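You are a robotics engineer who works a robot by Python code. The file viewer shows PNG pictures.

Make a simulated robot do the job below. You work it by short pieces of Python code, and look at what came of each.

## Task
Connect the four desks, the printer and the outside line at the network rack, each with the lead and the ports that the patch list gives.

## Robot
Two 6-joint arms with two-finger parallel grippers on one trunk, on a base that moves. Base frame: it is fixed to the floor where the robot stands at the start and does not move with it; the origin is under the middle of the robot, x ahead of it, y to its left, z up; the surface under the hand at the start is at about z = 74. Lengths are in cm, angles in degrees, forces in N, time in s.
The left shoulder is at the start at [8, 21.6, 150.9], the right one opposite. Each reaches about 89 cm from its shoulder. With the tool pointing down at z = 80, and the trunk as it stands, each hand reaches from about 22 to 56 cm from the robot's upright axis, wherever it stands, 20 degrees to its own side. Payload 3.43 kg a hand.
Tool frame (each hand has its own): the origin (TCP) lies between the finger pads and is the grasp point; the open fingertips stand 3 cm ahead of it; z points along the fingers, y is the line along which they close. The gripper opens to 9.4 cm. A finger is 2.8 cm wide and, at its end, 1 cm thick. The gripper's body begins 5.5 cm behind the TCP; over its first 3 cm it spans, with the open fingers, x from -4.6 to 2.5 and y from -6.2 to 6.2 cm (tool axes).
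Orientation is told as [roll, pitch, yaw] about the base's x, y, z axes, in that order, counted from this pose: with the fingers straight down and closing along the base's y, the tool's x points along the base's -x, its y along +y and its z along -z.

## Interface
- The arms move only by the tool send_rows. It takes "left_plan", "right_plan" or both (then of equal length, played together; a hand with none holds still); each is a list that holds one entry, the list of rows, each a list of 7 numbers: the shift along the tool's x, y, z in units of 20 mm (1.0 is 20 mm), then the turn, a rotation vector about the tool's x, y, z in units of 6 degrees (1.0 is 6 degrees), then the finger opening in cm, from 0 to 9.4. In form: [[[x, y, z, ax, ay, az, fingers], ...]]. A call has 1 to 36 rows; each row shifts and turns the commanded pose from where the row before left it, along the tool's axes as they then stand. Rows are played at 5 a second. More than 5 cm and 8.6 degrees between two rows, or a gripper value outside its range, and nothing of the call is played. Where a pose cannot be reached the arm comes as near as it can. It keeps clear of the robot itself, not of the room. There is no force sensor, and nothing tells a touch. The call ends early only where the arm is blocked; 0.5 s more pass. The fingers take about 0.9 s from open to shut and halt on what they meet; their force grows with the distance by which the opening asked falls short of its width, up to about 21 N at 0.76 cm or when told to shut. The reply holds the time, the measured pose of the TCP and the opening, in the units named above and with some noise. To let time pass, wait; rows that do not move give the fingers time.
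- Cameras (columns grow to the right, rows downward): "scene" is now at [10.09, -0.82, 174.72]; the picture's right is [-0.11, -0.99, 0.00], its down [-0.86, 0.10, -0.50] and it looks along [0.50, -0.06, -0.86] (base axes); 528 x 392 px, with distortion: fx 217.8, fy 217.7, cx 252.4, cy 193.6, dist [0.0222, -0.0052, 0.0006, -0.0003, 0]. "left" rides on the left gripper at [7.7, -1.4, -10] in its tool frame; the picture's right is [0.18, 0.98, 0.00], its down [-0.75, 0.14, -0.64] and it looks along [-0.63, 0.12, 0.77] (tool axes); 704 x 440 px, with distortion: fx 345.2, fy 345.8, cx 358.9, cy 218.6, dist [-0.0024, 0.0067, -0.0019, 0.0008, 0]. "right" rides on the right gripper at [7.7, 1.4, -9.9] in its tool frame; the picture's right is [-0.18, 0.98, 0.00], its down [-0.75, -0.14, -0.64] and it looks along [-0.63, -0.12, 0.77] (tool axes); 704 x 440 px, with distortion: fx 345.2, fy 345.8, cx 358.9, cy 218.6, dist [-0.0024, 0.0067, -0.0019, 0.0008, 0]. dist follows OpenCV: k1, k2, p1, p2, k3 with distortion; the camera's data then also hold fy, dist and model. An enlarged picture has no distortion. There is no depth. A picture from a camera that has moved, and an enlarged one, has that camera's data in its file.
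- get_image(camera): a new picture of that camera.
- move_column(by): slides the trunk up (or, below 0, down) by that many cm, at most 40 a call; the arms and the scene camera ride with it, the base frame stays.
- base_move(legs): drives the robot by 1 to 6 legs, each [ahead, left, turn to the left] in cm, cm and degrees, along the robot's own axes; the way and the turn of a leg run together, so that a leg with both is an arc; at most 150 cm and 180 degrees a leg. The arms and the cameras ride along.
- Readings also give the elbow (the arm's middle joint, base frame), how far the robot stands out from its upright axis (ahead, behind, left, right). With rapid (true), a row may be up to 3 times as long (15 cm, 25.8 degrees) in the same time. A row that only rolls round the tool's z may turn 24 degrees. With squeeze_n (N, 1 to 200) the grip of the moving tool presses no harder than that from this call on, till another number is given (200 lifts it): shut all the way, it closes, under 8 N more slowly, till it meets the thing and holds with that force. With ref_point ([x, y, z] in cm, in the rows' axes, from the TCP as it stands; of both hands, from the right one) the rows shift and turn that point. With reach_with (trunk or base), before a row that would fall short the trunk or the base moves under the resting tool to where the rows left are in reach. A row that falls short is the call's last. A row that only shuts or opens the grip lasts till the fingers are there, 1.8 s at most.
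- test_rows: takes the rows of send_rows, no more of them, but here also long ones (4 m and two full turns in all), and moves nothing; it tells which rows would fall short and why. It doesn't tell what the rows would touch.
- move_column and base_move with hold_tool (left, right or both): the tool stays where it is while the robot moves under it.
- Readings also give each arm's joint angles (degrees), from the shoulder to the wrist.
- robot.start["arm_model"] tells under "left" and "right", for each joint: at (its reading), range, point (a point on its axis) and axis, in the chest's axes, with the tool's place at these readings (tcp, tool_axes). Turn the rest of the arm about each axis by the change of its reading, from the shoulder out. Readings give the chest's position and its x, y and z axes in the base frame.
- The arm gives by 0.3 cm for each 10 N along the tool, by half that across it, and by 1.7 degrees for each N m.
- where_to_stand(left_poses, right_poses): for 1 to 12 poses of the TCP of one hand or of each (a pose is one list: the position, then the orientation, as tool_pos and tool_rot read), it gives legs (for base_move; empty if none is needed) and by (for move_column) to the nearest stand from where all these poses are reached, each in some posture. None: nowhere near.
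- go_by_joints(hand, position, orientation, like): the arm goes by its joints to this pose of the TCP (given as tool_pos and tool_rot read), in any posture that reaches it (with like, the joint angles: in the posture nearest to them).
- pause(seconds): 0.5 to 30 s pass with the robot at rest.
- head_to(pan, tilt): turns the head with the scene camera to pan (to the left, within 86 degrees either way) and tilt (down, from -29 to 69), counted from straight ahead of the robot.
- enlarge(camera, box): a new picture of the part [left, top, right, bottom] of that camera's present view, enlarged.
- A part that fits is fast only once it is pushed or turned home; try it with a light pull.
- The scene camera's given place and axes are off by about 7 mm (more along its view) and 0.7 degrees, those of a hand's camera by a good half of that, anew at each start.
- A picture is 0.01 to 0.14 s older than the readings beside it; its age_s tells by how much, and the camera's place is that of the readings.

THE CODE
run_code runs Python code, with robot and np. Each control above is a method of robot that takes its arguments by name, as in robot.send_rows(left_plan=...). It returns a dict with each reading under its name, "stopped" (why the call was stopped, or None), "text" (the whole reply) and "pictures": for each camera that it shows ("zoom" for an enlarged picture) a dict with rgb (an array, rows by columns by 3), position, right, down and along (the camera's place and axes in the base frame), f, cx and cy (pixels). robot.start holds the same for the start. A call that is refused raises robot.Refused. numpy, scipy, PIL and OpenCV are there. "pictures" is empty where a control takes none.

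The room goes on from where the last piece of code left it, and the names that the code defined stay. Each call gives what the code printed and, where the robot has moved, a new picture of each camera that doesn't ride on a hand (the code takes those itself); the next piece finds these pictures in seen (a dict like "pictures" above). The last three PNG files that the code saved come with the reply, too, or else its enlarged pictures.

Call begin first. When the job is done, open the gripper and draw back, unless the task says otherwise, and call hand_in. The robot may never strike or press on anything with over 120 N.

Request:
begin()

```text
The code runs in /workdir/runs/start0.
time_s: 0.0
left_tool_pos: [62.96, 10.06, 113.68]
left_tool_rot: [0.0, 0.0, 0.0]
left_grip_width: 9.4
left_joint angles: [-11.8, 38.8, 0.0, 74.7, 0.0, -113.5, 11.8]
left_elbow: [33.09, 16.15, 124.79]
right_tool_pos: [41.12, -20.82, 100.01]
right_tool_rot: [-0.1, -0.1, 0.0]
right_grip_width: 9.43
right_joint angles: [-1.4, -3.2, 0.0, 110.8, -0.1, -107.5, 1.3]
right_elbow: [9.56, -21.46, 114.32]
trunk travel left (down, up): [-84.0, 0.0]
robot x, y, heading: [-0.28, 0.08, -0.0]
stands out: [67.6, 33.2, 30.4, 30.5]
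chest position: [0.06, -0.12, 150.8]
chest axes: [[1.0, 0.0, -0.0002], [0.0, 1.0, 0.0], [0.0002, 0.0, 1.0]]
head pan, tilt: [-6.6, 59.9]
at 0 s; pictures: scene
```

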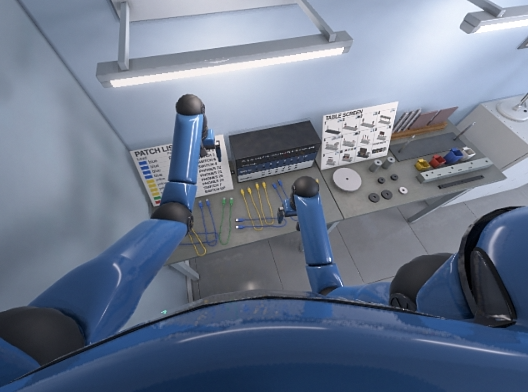

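```python
import numpy as np, cv2
from PIL import Image
print(robot.start.keys())
print(robot.start['arm_model'])
def save(p,name):
    Image.fromarray(np.asarray(p['rgb']).astype(np.uint8)).save(name)
r=robot.enlarge(camera='scene',box=[110,100,350,280])
print(r['text'])
print({k:(v if k!='rgb' else v.shape) for k,v in r['pictures']['zoom'].items()})
save(r['pictures']['zoom'],'a.png')
for c in ['left','right']:
    r=robot.get_image(camera=c)
    print({k:(v if k!='rgb' else v.shape) for k,v in r['pictures'][c].items()})
    save(r['pictures'][c],c+'.png')
```

```text
dict_keys(['stopped', 'text', 'time_s', 'left_tool_pos', 'left_tool_rot', 'left_grip_width', 'left_joint angles', 'left_elbow', 'right_tool_pos', 'right_tool_rot', 'right_grip_width', 'right_joint angles', 'right_elbow', 'trunk travel left (down, up)', 'robot x, y, heading', 'stands out', 'chest position', 'chest axes', 'head pan, tilt', 'pictures', 'arm_model'])
{'left': {'at': [-11.8, 38.77, 0.0, 74.73, 0.0, -113.5, 11.8], 'range': [[-107.0, 107.0], [-66.0, 124.0], [0.0, 0.0], [2.0, 147.0], [-164.0, 164.0], [-115.0, 115.0], [-172.0, 172.0]], 'point': [[7.96, 21.57, 10.21], [7.96, 21.57, 0.02], [14.63, 20.18, -8.45], [33.01, 16.34, -25.91], [43.58, 14.13, -25.25], [62.96, 10.08, -16.64], [62.96, 10.08, -23.64]], 'axis': [[-0.0002, 0.0, 1.0], [-0.2044, -0.9789, 0.0], [0.0, 0.0, 0.0], [-0.2044, -0.9789, 0.0], [-0.8976, 0.1875, -0.399], [-0.2044, -0.9789, -0.0001], [-0.0002, 0.0, 1.0]], 'slides': [False, False, False, False, False, False, False], 'tcp': [62.96, 10.08, -37.14], 'tool_axes': [[-1.0, 0.0, -0.0002], [0.0, 1.0, 0.0], [0.0002, 0.0, -1.0]]}, 'right': {'at': [-1.35, -3.2, 0.0, 110.77, -0.1, -107.46, 1.29], 'range': [[-107.0, 107.0], [-66.0, 124.0], [0.0, 0.0], [2.0, 147.0], [-164.0, 164.0], [-115.0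, 115.0], [-172.0, 172.0]], 'point': [[7.96, -21.56, 10.21], [7.96, -21.56, 0.02], [7.36, -21.57, -10.83], [9.64, -21.52, -36.37], [20.44, -21.27, -36.83], [41.02, -20.78, -30.31], [41.04, -20.79, -37.31]], 'axis': [[0.0002, 0.0, -1.0], [0.0236, -0.9997, 0.0], [0.0, 0.0, 0.0], [0.0236, -0.9997, 0.0], [0.953, 0.0225, 0.302], [0.0231, -0.9997, 0.0016], [0.002, -0.0016, -1.0]], 'slides': [False, False, False, False, False, False, False], 'tcp': [41.07, -20.81, -50.81], 'tool_axes': [[-1.0, -0.0007, -0.002], [-0.0007, 1.0, -0.0016], [0.002, -0.0016, -1.0]]}}
2.19 times; it has an f, cx and cy of its own
{'position': array([ 10.09,  -0.82, 174.72]), 'right': array([-0.1146, -0.9934,  0.    ]), 'down': array([-0.8592,  0.0991, -0.5019]), 'along': array([ 0.4986, -0.0575, -0.8649]), 'f': 476.9, 'cx': 311.9, 'cy': 204.3, 'age_s': 0.027, 'rgb': (393, 528, 3)}
{'position': array([ 55.11,   8.56, 123.56]), 'right': array([-1.833e-01,  9.831e-01, -3.000e-04]), 'down': array([0.7541, 0.1408, 0.6415]), 'along': array([ 0.6307,  0.1174, -0.7671]), 'f': 345.2, 'cx': 358.9, 'cy': 218.6, 'fy': 345.8, 'dist': array([-0.0024,  0.0067, -0.0019,  0.0008,  0.    ]), 'model': 'radial', 'age_s': 0.032, 'rgb': (440, 704, 3)}
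{'position': array([ 33.4 , -19.37, 109.96]), 'right': array([ 1.844e-01,  9.828e-01, -5.000e-04]), 'down': array([ 0.753 , -0.141 ,  0.6428]), 'along': array([ 0.6316, -0.1188, -0.7661]), 'f': 345.2, 'cx': 358.9, 'cy': 218.6, 'fy': 345.8, 'dist': array([-0.0024,  0.0067, -0.0019,  0.0008,  0.    ]), 'model': 'radial', 'age_s': 0.035, 'rgb': (440, 704, 3)}
at 0 s; pictures: a.png, left.png, right.png
```

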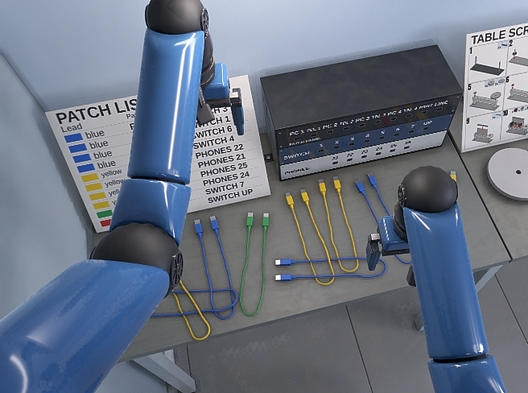

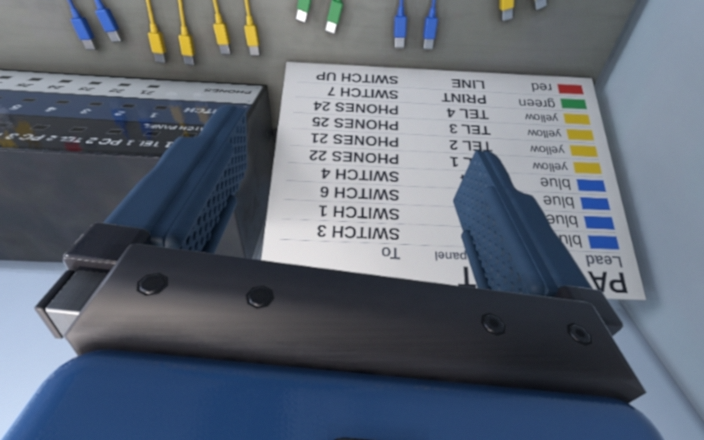

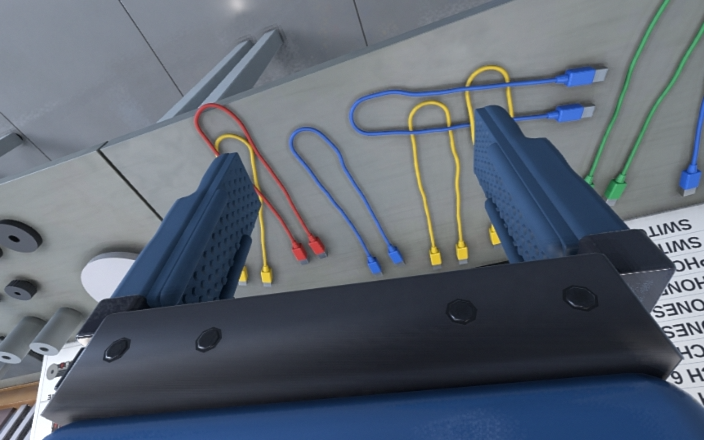

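```python
from scipy.spatial.transform import Rotation as Rot
R0=np.diag([-1.,1,-1])
def rpy2R(rpy): return Rot.from_euler('xyz',rpy,degrees=True).as_matrix()@R0
def R2rpy(R): return Rot.from_matrix(R@R0.T).as_euler('xyz',degrees=True)
def zoom(cam,box,name=None,rot=False):
    r=robot.enlarge(camera=cam,box=[int(b) for b in box]); p=r['pictures']['zoom']
    if name:
        im=np.asarray(p['rgb']).astype(np.uint8)
        if rot: im=im[::-1,::-1]
        Image.fromarray(im).save(name)
    return p
p=zoom('scene',[222,115,330,195],'a.png')
p=zoom('scene',[222,165,330,245],'b.png')
p=zoom('left',[260,40,660,310],'c.png',rot=True)
```

```text
at 0 s; pictures: a.png, b.png, c.png
```

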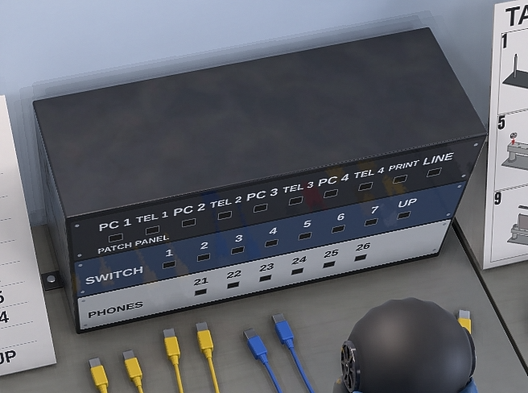

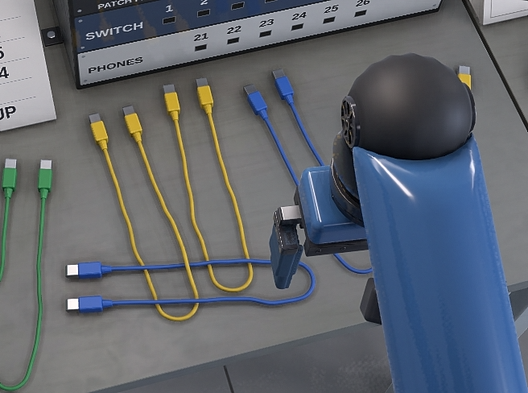

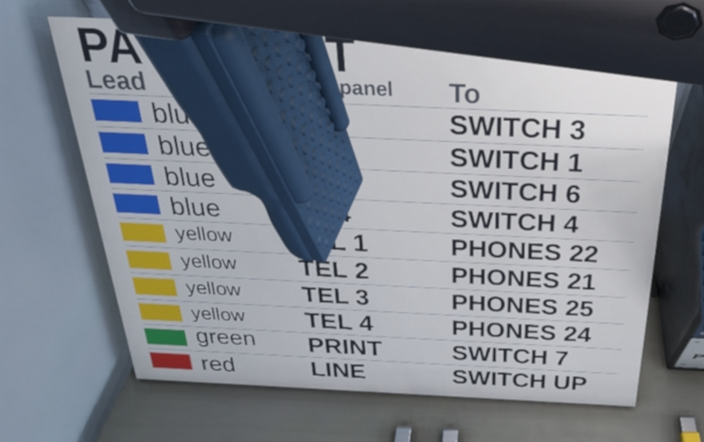

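```python
def ray(p,u,v):
    if 'dist' in p and p.get('dist') is not None and np.any(np.abs(p['dist'])>0):
        K=np.array([[p['f'],0,p['cx']],[0,p.get('fy',p['f']),p['cy']],[0,0,1.]])
        x,y=cv2.undistortPoints(np.array([[[u,v]]],float),K,np.array(p['dist'],float))[0,0]
    else:
        x=(u-p['cx'])/p['f']; y=(v-p['cy'])/p.get('fy',p['f'])
    d=x*np.array(p['right'])+y*np.array(p['down'])+np.array(p['along'])
    return np.array(p['position'],float), d/np.linalg.norm(d)
def onz(p,u,v,z=74.):
    o,d=ray(p,u,v); return o+d*(z-o[2])/d[2]
def onplane(p,u,v,P0,n):
    o,d=ray(p,u,v); return o+d*np.dot(P0-o,n)/np.dot(d,n)
def proj(p,X):
    X=np.atleast_2d(np.array(X,float))-np.array(p['position'])
    c=np.stack([X@np.array(p['right']),X@np.array(p['down']),X@np.array(p['along'])],1)
    K=np.array([[p['f'],0,p['cx']],[0,p.get('fy',p['f']),p['cy']],[0,0,1.]])
    d=np.array(p['dist'],float) if 'dist' in p and p['dist'] is not None else np.zeros(5)
    uv=cv2.projectPoints(c.reshape(-1,1,3),np.zeros(3),np.zeros(3),K,d)[0].reshape(-1,2)
    return uv if len(uv)>1 else uv[0]
def tri(obs):
    A=np.zeros((3,3));b=np.zeros(3);rs=[]
    for p,u,v in obs:
        o,d=ray(p,u,v);M=np.eye(3)-np.outer(d,d);A+=M;b+=M@o;rs.append((o,M))
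    X=np.linalg.solve(A,b)
    return X,[float(np.linalg.norm(M@(X-o))) for o,M in rs]
np.set_printoptions(precision=3,suppress=True,linewidth=160)
pa=zoom('scene',[222,115,330,195])
A=onz(pa,78,333);B=onz(pa,439,253);print(A,B,np.linalg.norm(A-B),np.degrees(np.arctan2(*(A-B)[[1,0]])))
t=(B-A)/np.linalg.norm(B-A); n=np.cross(t,[0,0,1.]); print(t,n)
for nm,uv in dict(TL=(66,217),TR=(486,134),PC1=(115,238),LINE=(434,172),S1=(169,264),UP=(404,215),P21=(201,292),P26=(362,257)).items():
    X=onplane(pa,*uv,A,n); print(nm,X,np.dot(X-A,t))
ps=robot.start['pictures']['scene']
for uv in [(165,264),(344,219),(506,179),(129,151),(233,189),(155,206)]:
    print(uv,onz(ps,*uv))
pb=zoom('scene',[222,165,330,245])
for uv in [(95,116),(100,147),(66,270),(103,269),(66,303),(181,319)]:
    print(uv,onz(pb,*uv,74.5))
```

```text
[75.748 -0.386 74.   ] [ 82.045 -43.473  74.   ] 43.54424475750159 98.314098813521
[ 0.145 -0.989  0.   ] [-0.989 -0.145  0.   ]
TL [75.752 -0.409 94.418] 0.02348167499402921
TR [ 82.062 -43.591  93.81 ] 43.66424127484577
PC1 [76.431 -5.061 89.63 ] 4.724275287406331
LINE [ 81.4   -39.061  89.423] 39.08627700357542
S1 [ 77.259 -10.723  83.304] 10.446661585254875
UP [ 81.121 -37.149  83.003] 37.15326962691795
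P21 [ 77.812 -14.506  76.761] 14.269896046714456
P26 [ 80.581 -33.459  76.68 ] 33.42468243990506
(165, 264) [36.421 35.544 74.   ]
(344, 219) [ 48.365 -51.249  74.   ]
(506, 179) [  61.552 -146.076   74.   ]
(129, 151) [105.932  62.434  74.   ]
(233, 189) [72.218  2.584 74.   ]
(155, 206) [66.578 43.183 74.   ]
(95, 116) [71.655 -1.957 74.5  ]
(100, 147) [67.675 -2.143 74.5  ]
(66, 270) [53.745  2.604 74.5  ]
(103, 269) [53.424 -1.136 74.5  ]
(66, 303) [50.195  2.874 74.5  ]
(181, 319) [47.211 -8.31  74.5  ]
at 0 s; pictures: 008_zoom.png, 009_zoom.png
```

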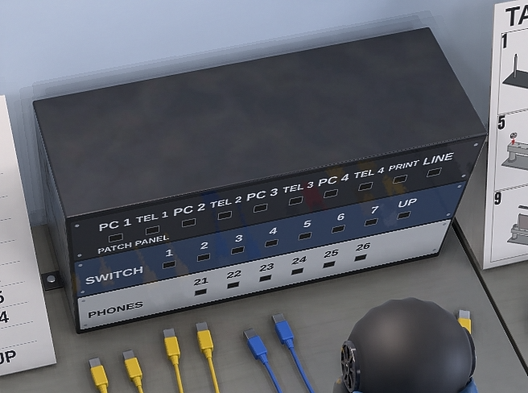

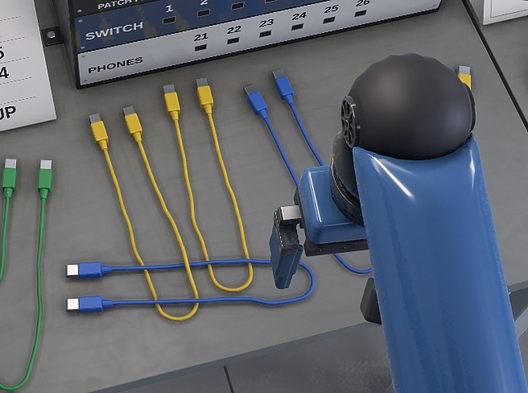

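```python
looks={}
for nm,(pan,tilt) in dict(a=(0,20),b=(55,50),c=(-55,55)).items():
    r=robot.head_to(pan=pan,tilt=tilt)
    p=r['pictures'].get('scene') or robot.get_image(camera='scene')['pictures']['scene']
    looks[nm]=p; save(p,nm+'.png')
r=robot.head_to(pan=-6.6,tilt=55)
print(r['text'])
```

```text
time_s: 6.9
left_tool_pos: [62.96, 10.06, 113.68]
left_tool_rot: [0.0, 0.0, 0.0]
left_grip_width: 9.4
left_joint angles: [-11.8, 38.8, 0.0, 74.7, 0.0, -113.5, 11.8]
left_elbow: [33.09, 16.15, 124.79]
right_tool_pos: [41.12, -20.82, 100.01]
right_tool_rot: [-0.1, -0.1, 0.0]
right_grip_width: 9.43
right_joint angles: [-1.4, -3.2, 0.0, 110.8, -0.1, -107.5, 1.3]
right_elbow: [9.56, -21.46, 114.32]
trunk travel left (down, up): [-84.0, 0.0]
robot x, y, heading: [-0.28, 0.08, -0.0]
stands out: [67.6, 33.2, 30.4, 30.5]
chest position: [0.06, -0.12, 150.8]
chest axes: [[1.0, 0.0, -0.0002], [0.0, 1.0, 0.0], [0.0002, 0.0, 1.0]]
head pan, tilt: [-6.6, 55.0]
at 7 s; pictures: scene, a.png, b.png, c.png
```

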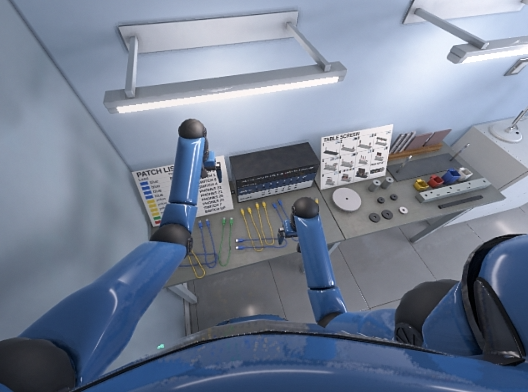

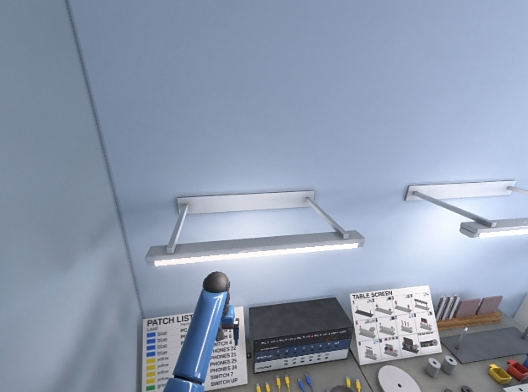

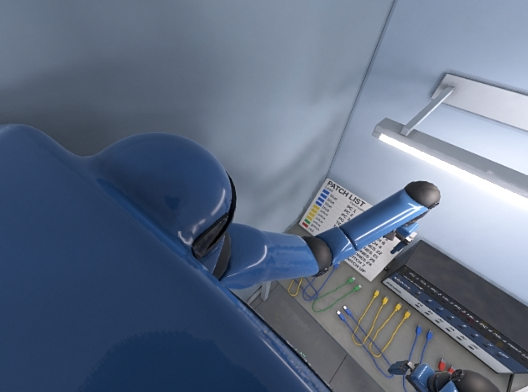

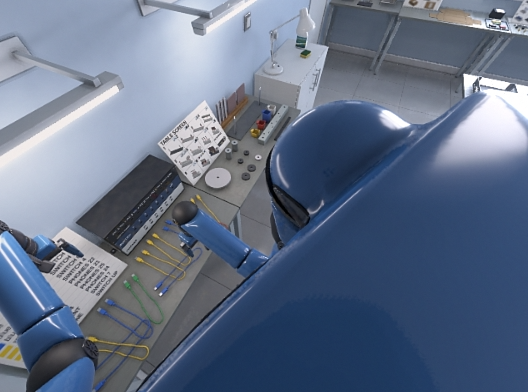

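```python
S={'last':robot.start}
def upd(r):
    if 'left_tool_pos' in r: S['last']=r
    return r
def pose(h):
    r=S['last']; return np.array(r[h+'_tool_pos'],float), rpy2R(r[h+'_tool_rot'])
G={'left':9.4,'right':9.4}
def mkrows(p,R,wps,g0,step=2.5,astep=6.):
    rows=[];g=g0
    for wp in wps:
        p1,R1=np.array(wp[0],float),wp[1]
        g1=wp[2] if len(wp)>2 and wp[2] is not None else g
        rv=Rot.from_matrix(R.T@R1).as_rotvec()
        n=int(max(1,np.ceil(np.linalg.norm(p1-p)/step-1e-6),np.ceil(np.degrees(np.linalg.norm(rv))/astep-1e-6)))
        dp=(p1-p)/n;dR=Rot.from_rotvec(rv/n).as_matrix()
        for i in range(n):
            rows.append([*(R.T@dp/2.),*(np.degrees(rv/n)/6.),g1])
            p=p+dp;R=R@dR
        g=g1
    return [[float(x) for x in r] for r in rows],g
def play(h,rows,**kw):
    r=None
    for i in range(0,len(rows),36):
        r=upd(robot.send_rows(**{h+'_plan':[rows[i:i+36]]},**kw))
        if r['stopped']: print('STOPPED',r['stopped']); break
    G[h]=rows[-1][6]
    return r
def path(h,wps,step=2.5,astep=6.,verbose=True,**kw):
    p,R=pose(h)
    rows,g=mkrows(p,R,wps,G[h],step,astep)
    r=play(h,rows,**kw)
    p2,R2=pose(h)
    if verbose: print(h,'at',p2,R2rpy(R2),'err',p2-np.array(wps[-1][0]),'ang',round(np.degrees(Rot.from_matrix(R2.T@wps[-1][1]).magnitude()),2),'g',r[h+'_grip_width'],'t',r['time_s'])
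    return r
def test(h,wps):
    p,R=pose(h)
    rows,g=mkrows(p,R,wps,G[h],1000,170)
    return robot.test_rows(**{h+'_plan':[rows]})['text']
def img(c,name=None,rot=None):
    r=upd(robot.get_image(camera=c));p=r['pictures'][c]
    if name:
        im=np.asarray(p['rgb']).astype(np.uint8)
        if rot or (rot is None and c!='scene'): im=im[::-1,::-1]
        Image.fromarray(im).save(name)
    return p
upd(r)
print(test('left',[([42,20,108],rpy2R([0,0,0]))]))
r=path('left',[([42,20,108],rpy2R([0,0,0]))])
print(r['text'])
print(r['pictures'].keys())
pl=img('left','a.png')
p=zoom('scene',[125,145,245,235],'b.png')
```

```text
left hand would fall short: row 1 (row 1: joint 5 at its end (1 is at the shoulder); short by 21.6 cm and 0.0 degrees; no clear posture reaches the last pose from here; it does with the base -14.1 cm ahead and 14.1 to the left; it does with the tool turned by [11.0, -11.0, 0.0] degrees about the base axes; with reach_with the robot looks for a place from which the rows are in reach)
left at [ 60.95  10.96 112.86] [-0.1 -0.1 -0. ] err [18.95 -9.04  4.86] ang 0.14 g 9.4 t 7.8
time_s: 7.8
left_tool_pos: [60.95, 10.96, 112.86]
left_tool_rot: [-0.1, -0.1, 0.0]
left_grip_width: 9.4
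left_joint angles: [-11.3, 34.6, 0.0, 80.7, 0.0, -115.2, 11.3]
left_elbow: [31.62, 16.93, 123.18]
left hand out of reach, approached as far as the arm can: row 2 (row 2: joint 5 at its end (1 is at the shoulder); short by 2.5 cm and 0.0 degrees)
right_tool_pos: [41.17, -20.83, 99.97]
right_tool_rot: [-0.1, -0.1, 0.0]
right_grip_width: 9.43
right_joint angles: [-1.3, -3.2, 0.0, 110.7, -0.1, -107.4, 1.3]
right_elbow: [9.56, -21.46, 114.32]
left joints allow a turn about the tool's z of: [180.0, -160.0]
trunk travel left (down, up): [-84.0, 0.0]
robot x, y, heading: [-0.28, 0.08, -0.0]
stands out: [65.6, 33.2, 30.4, 30.5]
chest position: [0.08, -0.13, 150.8]
chest axes: [[1.0, 0.0, -0.0005], [0.0, 1.0, 0.0001], [0.0005, -0.0001, 1.0]]
head pan, tilt: [-6.6, 55.0]
dict_keys([])
at 8 s; pictures: scene, a.png, b.png
```

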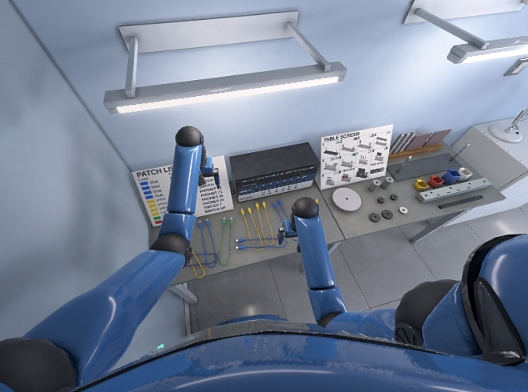

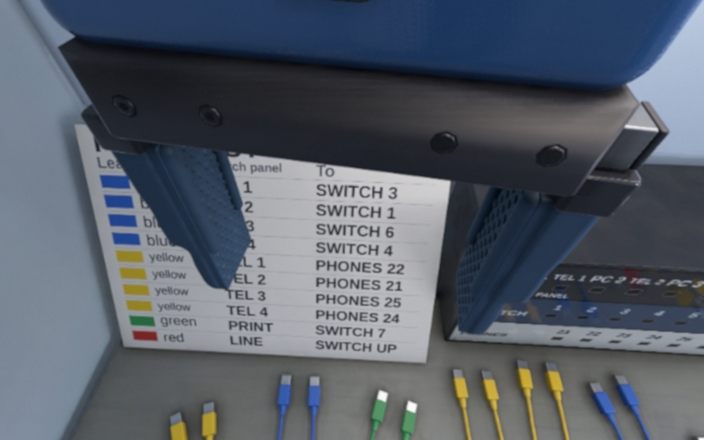

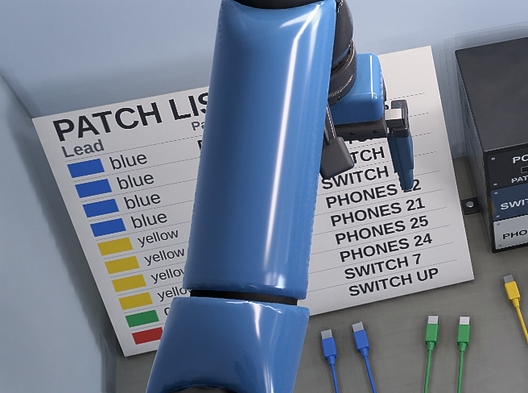

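```python
from scipy.optimize import least_squares
AM=robot.start['arm_model']
def fk(h,q):
    m=AM[h];R=np.eye(3);t=np.zeros(3);pts=[]
    for i in range(7):
        a=np.array(m['axis'][i],float);c=np.array(m['point'][i],float)
        pts.append(R@c+t)
        if np.linalg.norm(a)<.5: continue
        Ri=Rot.from_rotvec(a/np.linalg.norm(a)*np.radians(q[i]-m['at'][i])).as_matrix()
        t=R@(c-Ri@c)+t;R=R@Ri
    return R@np.array(m['tcp'])+t, R@np.array(m['tool_axes']).T, pts
def chest():
    r=S['last'];return np.array(r['chest position'],float),np.array(r['chest axes'],float).T
def ik(h,p,R,q0=None,ch=None):
    cp,cR=ch if ch is not None else chest()
    pl=cR.T@(np.array(p)-cp);Rl=cR.T@R
    if q0 is None:q0=S['last'][h+'_joint angles']
    idx=[0,1,3,4,5,6];rg=np.array(AM[h]['range'])[idx]
    def f(x):
        q=np.zeros(7);q[idx]=x;pp,RR,_=fk(h,q)
        return np.r_[pp-pl,20*Rot.from_matrix(RR.T@Rl).as_rotvec()]
    s=least_squares(f,np.clip(np.array(q0,float)[idx],rg[:,0]+.01,rg[:,1]-.01),bounds=(rg[:,0],rg[:,1]))
    q=np.zeros(7);q[idx]=s.x
    return q,np.linalg.norm(s.fun),[cR@x+cp for x in fk(h,q)[2]]
print(fk('left',S['last']['left_joint angles'])[0]+chest()[0])
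w=[([58,12,112],rpy2R([0,-25,0])),([48,18,106],rpy2R([0,-30,8]))]
print(ik('left',*w[-1])[:2])
print(test('left',w))
r=path('left',w)
pl=img('left','a.png')
p=zoom('scene',[125,145,245,235],'b.png')
```

```text
[ 60.957  10.866 112.824]
(array([ -9.267,  -6.389,   0.   , 120.1  ,  -8.564, -84.881,  15.839]), np.float64(5.160085093606126e-13))
every row is in reach
left at [ 48.01  18.05 106.1 ] [  0.1 -30.3   7.8] err [0.01 0.05 0.1 ] ang 0.35 g 9.4 t 10.6
at 11 s; pictures: scene, a.png, b.png
```

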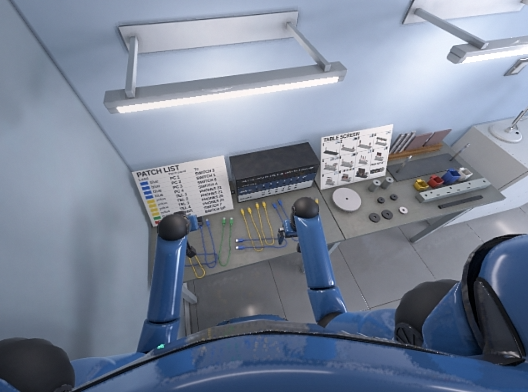

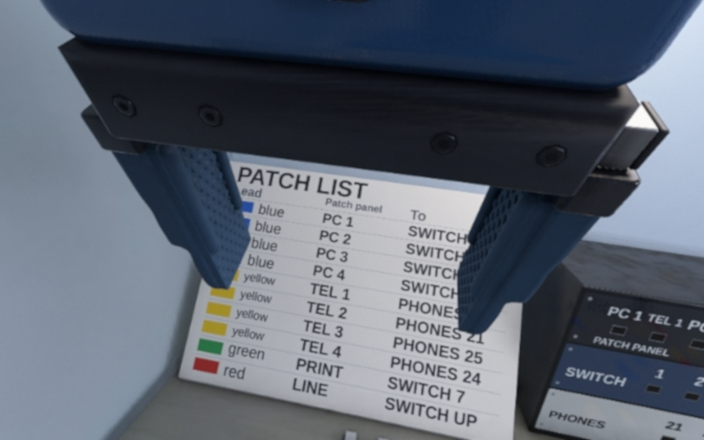

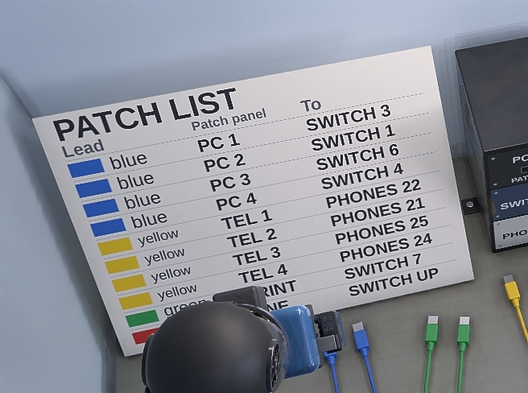

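```python
YAW=8.3;A0=np.array([75.75,-0.39,0.])
def Rz(a): return Rot.from_euler('z',a,degrees=True).as_matrix()
def W(u,v=None,z=None):
    x=np.array([u,v,z],float) if v is not None else np.array(u,float)
    return A0+Rz(YAW)@x
def Wi(X): return (np.array(X)-A0)@Rz(YAW)
def TR(th,yaw=0,roll=0): return Rz(YAW+yaw)@Rot.from_euler('x',roll,degrees=True).as_matrix()@rpy2R([0,-th,0])
for ub,zc in [(-64,124),(-66,128),(-62,130)]:
  ch=(W(ub,-18,zc),Rz(YAW));print(ub,zc)
  for h,u,v,z,yw in [('right',-4,-5,92,0),('right',-4,-39,92,0),('right',-4,-14,79,0),('right',-8,-3,77,0),('right',-28,-10,77,0),('right',-24,-5,77,90),('right',-25,-45,77,0),
                   ('left',-4,-39,92,0),('left',-4,-33,79,0),('left',-12,34,77,0),('left',-24,-5,77,90),('left',-24,30,77,90),('left',-28,10,77,0)]:
    q,e,pts=ik(h,W(u,v,z),TR(35,yw),q0=[0,10,0,100,0,-70,0],ch=ch)
    print('  ',h,u,v,z,yw,q.round(0),round(e,2),'elbow',Wi(pts[3]).round(0))
```

```text
-64 124
   right -4 -5 92 0 [-41.  35.   0.  85. -22. -92.  34.] 0.0 elbow [-38. -24.  96.]
   right -4 -39 92 0 [ -1.  17.   0. 115.  -0. -97.   1.] 0.0 elbow [-42. -39.  90.]
   right -4 -14 79 0 [-32.  20.   0.  84. -19. -75.  32.] 0.0 elbow [-42. -31.  91.]
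   right -8 -3 77 0 [-45.  27.   0.  71. -25. -73.  47.] 0.0 elbow [-42. -26.  93.]
   right -28 -10 77 0 [-61.  -2.   0. 110. -30. -89.  57.] 0.0 elbow [-55. -37.  88.]
   right -24 -5 77 90 [-35.   7.   0. 100.  28. -85. -52.] 0.0 elbow [-50. -35.  88.]
   right -25 -45 77 0 [ 16. -24.   0. 129.  10. -71. -16.] 0.0 elbow [-67. -36.  90.]
   left -4 -39 92 0 [-47.  44.   0.  68. -25. -86.  42.] 0.0 elbow [-37. -17. 100.]
   left -4 -33 79 0 [-42.  32.   0.  65. -24. -72.  45.] 0.0 elbow [-39. -12.  95.]
   left -12 34 77 0 [ 43.  14.   0.  89.  24. -78. -43.] 0.0 elbow [-47.  12.  90.]
   left -24 -5 77 90 [ -32.    1.    0.  104.  -35. -115.  108.] 2.53 elbow [-52.   1.  88.]
   left -24 30 77 90 [ 25.   0.   0. 107. -31. -91.  60.] 0.0 elbow [-53.   5.  88.]
   left -28 10 77 0 [ 22. -29.   0. 131.  13. -70. -22.] 0.0 elbow [-69.  -2.  91.]
-66 128
   right -4 -5 92 0 [-39.  35.   0.  77. -21. -84.  36.] 0.0 elbow [-40. -25. 100.]
   right -4 -39 92 0 [ -1.  16.   0. 107.  -0. -89.   1.] 0.0 elbow [-44. -39.  94.]
   right -4 -14 79 0 [-31.  23.   0.  73. -19. -66.  34.] 0.0 elbow [-43. -31.  96.]
   right -8 -3 77 0 [-44.  30.   0.  58. -26. -64.  50.] 0.0 elbow [-43. -25.  98.]
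   right -28 -10 77 0 [-58.  -1.   0. 102. -30. -81.  58.] 0.0 elbow [-57. -37.  92.]
   right -24 -5 77 90 [-34.   8.   0.  90.  29. -79. -57.] 0.0 elbow [-51. -35.  93.]
   right -25 -45 77 0 [ 14. -22.   0. 120.   9. -64. -16.] 0.0 elbow [-68. -37.  93.]
   left -4 -39 92 0 [-45.  45.   0.  58. -25. -78.  45.] 0.0 elbow [-38. -16. 105.]
   left -4 -33 79 0 [-41.  36.   0.  51. -25. -62.  48.] 0.0 elbow [-40. -12. 101.]
   left -12 34 77 0 [ 42.  17.   0.  79.  24. -70. -45.] 0.0 elbow [-48.  13.  94.]
   left -24 -5 77 90 [ -31.    6.    0.   93.  -33. -115.  111.] 0.0 elbow [-51.  -0.  92.]
   left -24 30 77 90 [ 23.   2.   0.  98. -32. -85.  65.] 0.0 elbow [-53.   6.  92.]
   left -28 10 77 0 [ 19. -26.   0. 123.  12. -64. -22.] 0.0 elbow [-70.  -1.  94.]
-62 130
   right -4 -5 92 0 [-42.  29.   0.  83. -23. -85.  38.] 0.0 elbow [-39. -26. 100.]
   right -4 -39 92 0 [ -1.   9.   0. 113.  -0. -87.   1.] 0.0 elbow [-45. -39.  95.]
   right -4 -14 79 0 [-34.  17.   0.  79. -20. -67.  37.] 0.0 elbow [-42. -32.  96.]
   right -8 -3 77 0 [-47.  25.   0.  63. -27. -65.  54.] 0.0 elbow [-41. -26.  99.]
   right -28 -10 77 0 [-64.  -4.   0. 101. -31. -81.  65.] 0.0 elbow [-54. -39.  94.]
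   right -24 -5 77 90 [-37.   3.   0.  93.  28. -75. -55.] 0.0 elbow [-49. -36.  94.]
   right -25 -45 77 0 [ 17. -28.   0. 120.  12. -59. -21.] 0.0 elbow [-67. -35.  96.]
   left -4 -39 92 0 [-48.  39.   0.  66. -26. -81.  47.] 0.0 elbow [-37. -15. 104.]
   left -4 -33 79 0 [-44.  30.   0.  58. -26. -64.  50.] 0.0 elbow [-39. -11. 100.]
   left -12 34 77 0 [ 45.  12.   0.  82.  26. -70. -49.] 0.0 elbow [-46.  11.  95.]
   left -24 -5 77 90 [ -34.    1.    0.   96.  -31. -114.  115.] 0.0 elbow [-50.   1.  94.]
   left -24 30 77 90 [ 26.  -4.   0. 101. -31. -81.  64.] 0.0 elbow [-53.   4.  94.]
   left -28 10 77 0 [ 24. -32.   0. 122.  16. -59. -29.] 0.0 elbow [-69.  -3.  97.]
at 11 s; pictures: none, as the robot has not moved
```

```python
r=path('right',[([48,-22,106],rpy2R([0,-35,0]))])
r=path('left',[([48,20,106],rpy2R([0,-35,0]))])
tg=W(-66,-19,0);cur=S['last']['robot x, y, heading'];print(tg,cur)
r=upd(robot.base_move(legs=[[0,float(tg[1]-cur[1]),0],[float(tg[0]-cur[0]),0,0],[0,0,8.3]]))
print(r['text'])
sc1=img('scene','a.png')
```

```text
right at [ 47.88 -21.98 106.21] [ -0.2 -35.2   0.1] err [-0.12  0.02  0.21] ang 0.26 g 9.43 t 12.2
left at [ 48.01  20.04 106.  ] [  0.1 -35.1   0.1] err [0.01 0.04 0.  ] ang 0.2 g 9.4 t 13.0
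[ 13.184 -28.718   0.   ] [-0.28, 0.08, -0.0]
time_s: 17.4
left_tool_pos: [57.95, -2.03, 105.97]
left_tool_rot: [0.1, -35.0, 8.6]
left_grip_width: 9.4
left_joint angles: [-3.2, -9.8, 0.0, 121.5, -2.2, -76.7, 3.4]
left_elbow: [15.76, -6.81, 114.6]
right_tool_pos: [64.13, -43.73, 106.18]
right_tool_rot: [-0.1, -35.2, 8.5]
right_grip_width: 9.43
right_joint angles: [0.8, -10.2, 0.0, 122.0, 0.4, -76.7, -0.8]
right_elbow: [21.91, -49.25, 114.43]
trunk travel left (down, up): [-84.0, 0.0]
robot x, y, heading: [13.62, -28.86, 8.5]
stands out: [50.9, 39.4, 35.8, 35.4]
chest position: [13.45, -28.99, 150.85]
chest axes: [[0.9892, 0.1463, 0.0007], [-0.1463, 0.9892, 0.0008], [-0.0006, -0.0009, 1.0]]
head pan, tilt: [-6.6, 55.0]
at 17 s; pictures: scene, a.png
```

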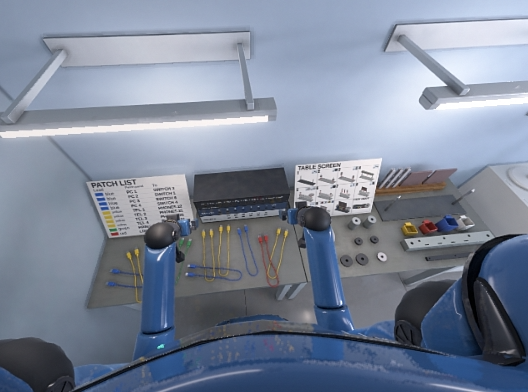

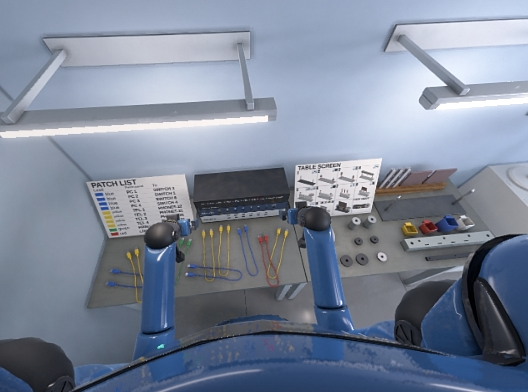

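```python
X,e=tri([(ps,352,42),(sc1,276,108)]);print('lamp',Wi(X),e)
r=upd(robot.move_column(by=-10))
r=upd(robot.move_column(by=-12,hold_tool='both'))
print(r['text'])
r=upd(robot.head_to(pan=0,tilt=55))
sc2=img('scene')
p=zoom('scene',[150,140,380,310],'a.png')
pl=img('left','b.png');pr=img('right','c.png')
```

```text
lamp [-13.111 -30.259 146.54 ] [0.3207877544787227, 0.320787754478727]
time_s: 21.6
left_tool_pos: [58.14, -1.87, 95.98]
left_tool_rot: [0.1, -35.0, 8.6]
left_grip_width: 9.4
left_joint angles: [-3.1, -0.1, 0.0, 136.1, -2.1, -101.0, 2.4]
left_elbow: [21.83, -6.22, 92.6]
right_tool_pos: [64.14, -43.59, 96.09]
right_tool_rot: [-0.1, -35.2, 8.5]
right_grip_width: 9.43
right_joint angles: [0.8, -0.4, 0.0, 136.6, 0.4, -101.0, -0.6]
right_elbow: [27.97, -48.55, 92.73]
trunk travel left (down, up): [-62.0, 22.0]
robot x, y, heading: [13.63, -28.84, 8.5]
stands out: [51.0, 39.4, 35.8, 35.4]
chest position: [13.6, -28.88, 128.79]
chest axes: [[0.9893, 0.1459, -0.0003], [-0.1459, 0.9893, 0.0], [0.0003, 0.0, 1.0]]
head pan, tilt: [-6.6, 55.0]
at 23 s; pictures: scene, a.png, b.png, c.png
```

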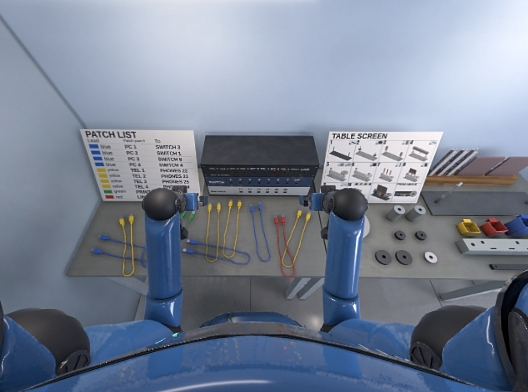

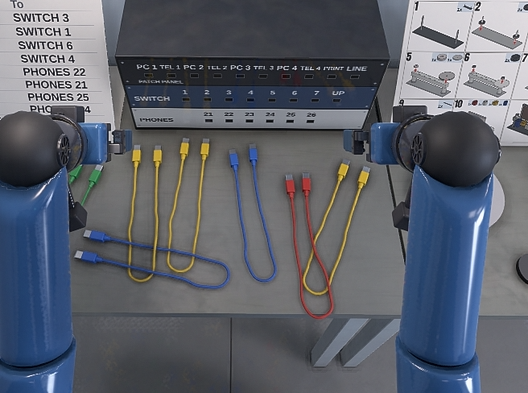

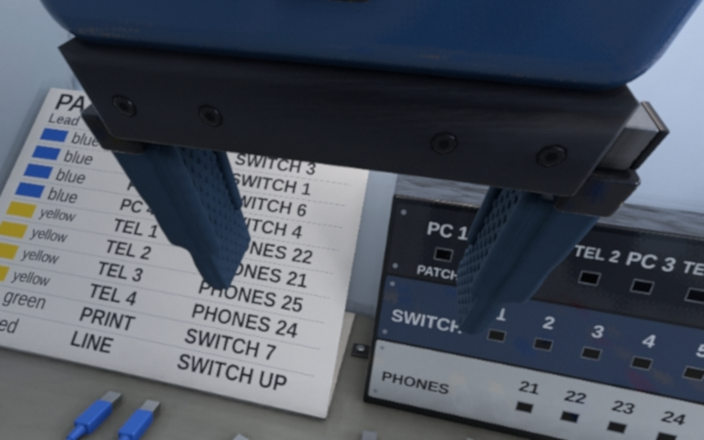

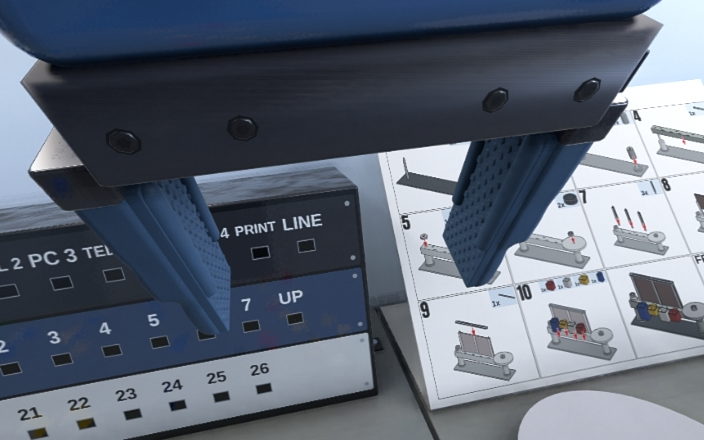

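```python
r=path('left',[(W(-22,12,96),TR(35))])
r=path('right',[(W(-12,-24,90),TR(35))])
for i in range(3):
    pr=img('right','a.png');print(S['last'].get('right_tool_pos'),S['last'].get('right_tool_rot'),pr['position'],pr['along'],S['last']['time_s'])
print(robot.get_image(camera='right').keys())
p=zoom('right',[280,40,420,128],'b.png',rot=True)
r=path('right',[(W(-12,-21,84),TR(15))])
pr=img('right','c.png')
```

```text
left at [52.12  8.45 95.89] [ -0.1 -34.9   8.2] err [-0.128  0.142 -0.11 ] ang 0.2 g 9.4 t 24.2
right at [ 67.39 -26.04  89.89] [ -0.1 -35.2   8.4] err [ 0.05  -0.169 -0.11 ] ang 0.22 g 9.43 t 26.3
[67.39, -26.04, 89.89] [-0.1, -35.2, 8.4] [ 55.31 -26.33  93.6 ] [ 0.964  0.022 -0.264] 26.3
[67.39, -26.04, 89.89] [-0.1, -35.2, 8.4] [ 55.31 -26.33  93.6 ] [ 0.964  0.022 -0.264] 26.3
[67.39, -26.04, 89.89] [-0.1, -35.2, 8.4] [ 55.31 -26.33  93.6 ] [ 0.964  0.022 -0.264] 26.3
dict_keys(['stopped', 'text', 'taken', 'pictures'])
right at [ 66.99 -22.83  83.95] [ -0.  -14.6   8.3] err [ 0.083  0.072 -0.05 ] ang 0.4 g 9.43 t 27.6
at 28 s; pictures: scene, a.png, b.png, c.png
```

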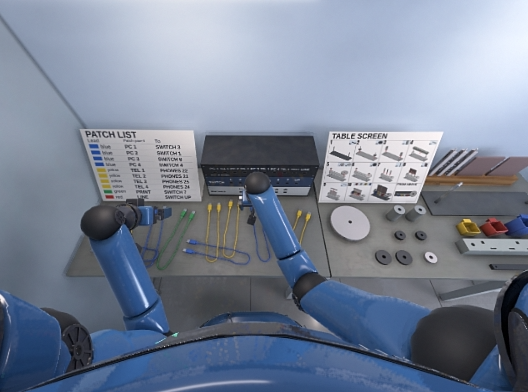

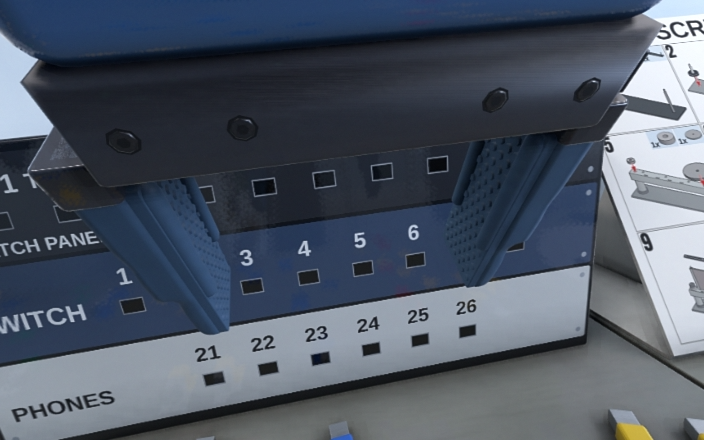

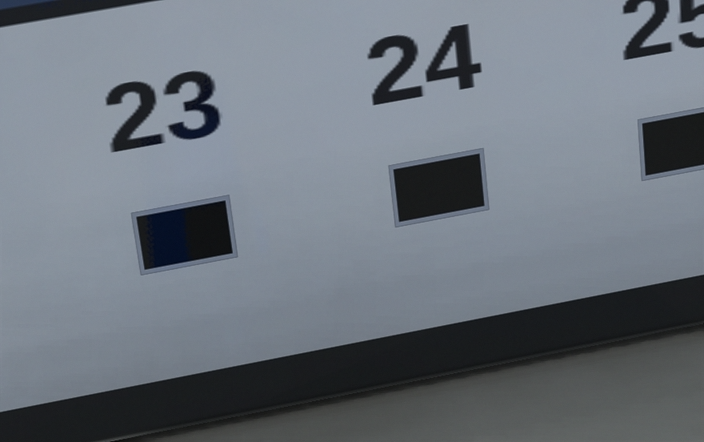

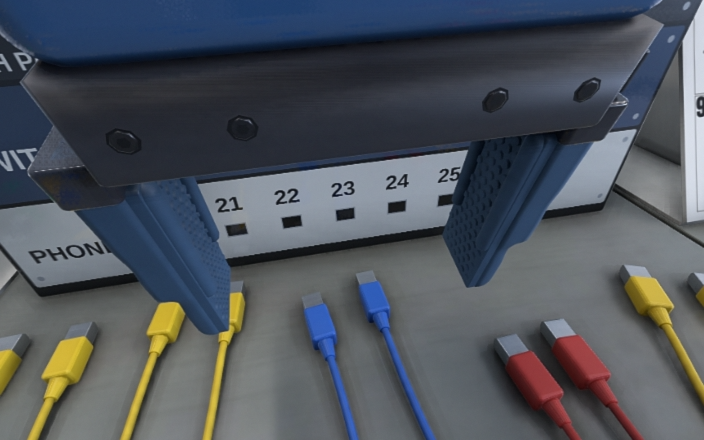

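```python
p=zoom('right',[290,70,430,180],'a.png',rot=True)
p=zoom('right',[70,15,230,130],'b.png',rot=True)
for i in range(6):
    r=play('right',[[0,0,0,0,0,0,9.4]]);print(r['right_tool_pos'],r['right_tool_rot'],r['right_joint angles'],r['left_tool_pos'],r['chest position'])
g=robot.get_image(camera='right');print(g['text'],g['taken']);print({k:v for k,v in g['pictures']['right'].items() if k!='rgb'})
```

```text
[66.97, -22.87, 83.99] [0.1, -14.6, 8.3] [-25.9, 17.1, 0.0, 95.1, -6.3, -98.8, 24.3] [52.19, 8.37, 95.9] [13.58, -28.88, 128.8]
[66.99, -22.86, 83.98] [0.1, -14.7, 8.3] [-25.9, 17.1, 0.0, 95.1, -6.3, -98.8, 24.3] [52.21, 8.39, 95.89] [13.6, -28.86, 128.8]
[66.98, -22.87, 83.99] [0.1, -14.7, 8.3] [-25.9, 17.1, 0.0, 95.1, -6.3, -98.8, 24.3] [52.2, 8.38, 95.89] [13.59, -28.87, 128.8]
[66.99, -22.87, 83.99] [0.1, -14.7, 8.3] [-25.9, 17.1, 0.0, 95.1, -6.3, -98.8, 24.3] [52.2, 8.38, 95.89] [13.59, -28.87, 128.8]
[66.99, -22.87, 83.99] [0.1, -14.7, 8.3] [-25.9, 17.1, 0.0, 95.1, -6.3, -98.8, 24.3] [52.2, 8.38, 95.89] [13.59, -28.87, 128.8]
[66.99, -22.87, 83.99] [0.1, -14.7, 8.3] [-25.9, 17.1, 0.0, 95.1, -6.3, -98.8, 24.3] [52.2, 8.38, 95.89] [13.59, -28.87, 128.8]
taken 
{'position': array([ 56.82, -22.84,  91.82]), 'right': array([0.034, 0.998, 0.049]), 'down': array([ 0.581, -0.06 ,  0.812]), 'along': array([ 0.813,  0.001, -0.582]), 'f': 345.2, 'cx': 358.9, 'cy': 218.6, 'fy': 345.8, 'dist': array([-0.002,  0.007, -0.002,  0.001,  0.   ]), 'model': 'radial', 'age_s': 0.035}
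at 29 s; pictures: scene, a.png, b.png
```

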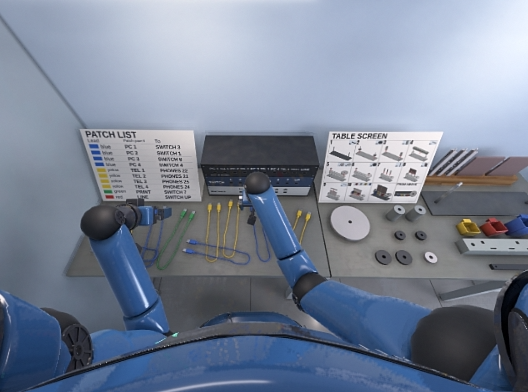

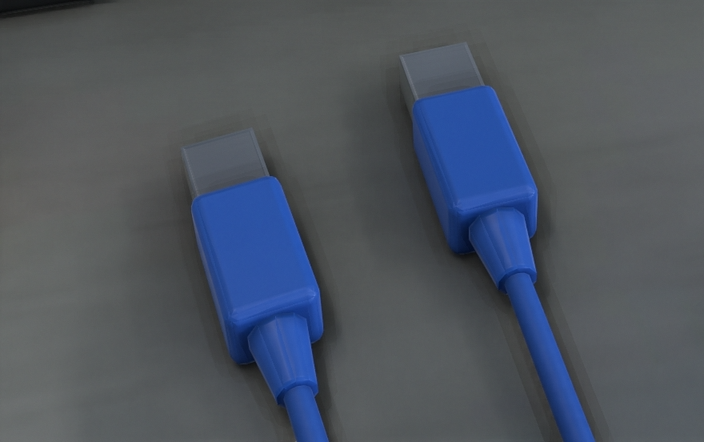

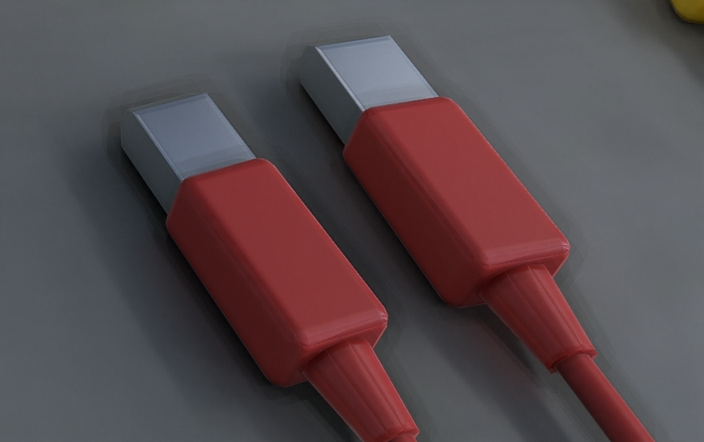

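```python
import pickle
def snap(h):
    p=img(h);p=dict(p);p['rgb']=np.asarray(p['rgb']).astype(np.uint8);p['hand']=h
    p['tp'],p['tR']=pose(h);return p
views=[]
r=path('right',[(W(-12,-22,86),TR(30))],verbose=False)
for (u,v,z,th,yw,rl) in [(-12,-22,86,30,0,0),(-6,-20,85,35,0,0),(-6,-28,84,35,0,0),(-6,-14,84,35,0,0),(-6,-14,93,35,0,0),(-6,-30,93,35,0,0),(-12,-30,92,45,20,0),(-12,-14,90,45,-20,0),(-18,-22,95,40,0,15),(-10,-22,92,20,0,-15),(-20,-24,90,55,0,0),(-14,-36,88,35,0,0)]:
    r=path('right',[(W(u,v,z),TR(th,yw,rl))],verbose=True)
    r=play('right',[[0,0,0,0,0,0,9.4]]*2)
    views.append(snap('right'))
r=path('right',[(W(-20,-46,96),TR(35))])
def sheet(ims,name,cols=3,sc=0.5):
    ims=[cv2.resize(np.ascontiguousarray(i),None,fx=sc,fy=sc,interpolation=cv2.INTER_AREA) for i in ims]
    while len(ims)%cols: ims.append(ims[0]*0)
    Image.fromarray(np.vstack([np.hstack(ims[i:i+cols]) for i in range(0,len(ims),cols)])).save(name)
sheet([v['rgb'][::-1,::-1] for v in views],'a.png')
```

```text
right at [ 67.01 -23.78  85.88] [ -0.3 -29.6   8.5] err [-0.042  0.112 -0.12 ] ang 0.48 g 9.43 t 31.1
right at [ 72.7  -21.25  84.85] [ -0.1 -35.3   8.1] err [ 0.    -0.203 -0.15 ] ang 0.4 g 9.43 t 32.8
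right at [ 73.84 -28.9   84.09] [  0.1 -35.    8.1] err [-0.015  0.063  0.09 ] ang 0.16 g 9.43 t 34.5
right at [ 71.7  -15.1   83.95] [ -0.1 -35.1   8.6] err [-0.134  0.009 -0.05 ] ang 0.27 g 9.43 t 36.7
right at [ 71.89 -15.23  92.98] [  0.  -35.1   8.6] err [ 0.056 -0.121 -0.02 ] ang 0.32 g 9.43 t 38.5
right at [ 74.07 -30.83  93.22] [  0.  -35.2   8.1] err [-0.074  0.112  0.22 ] ang 0.28 g 9.43 t 41.6
right at [ 68.17 -31.88  91.86] [  0.5 -45.1  28. ] err [-0.036 -0.072 -0.14 ] ang 0.37 g 9.43 t 43.9
right at [ 65.82 -15.89  89.9 ] [ -0.8 -45.  -11.7] err [-0.077  0.086 -0.1  ] ang 0.8 g 9.43 t 46.3
right at [ 61.27 -24.9   95.08] [ 19.7 -38.7  -4. ] err [ 0.156 -0.142  0.08 ] ang 0.51 g 9.43 t 48.2
right at [ 68.96 -23.7   91.77] [-15.7 -18.9  13.8] err [-0.071 -0.097 -0.23 ] ang 0.48 g 9.43 t 50.5
right at [ 59.4  -26.88  90.17] [ -0.2 -55.3   8.3] err [-0.024  0.146  0.17 ] ang 0.36 g 9.43 t 53.0
right at [ 67.  -38.1  87.9] [ -0.  -35.3   8.5] err [-0.093 -0.066 -0.1  ] ang 0.36 g 9.43 t 55.2
right at [ 62.73 -49.01  95.94] [  0.  -34.8   8.1] err [ 0.13  -0.215 -0.06 ] ang 0.28 g 9.43 t 57.5
at 57 s; pictures: scene, a.png
```

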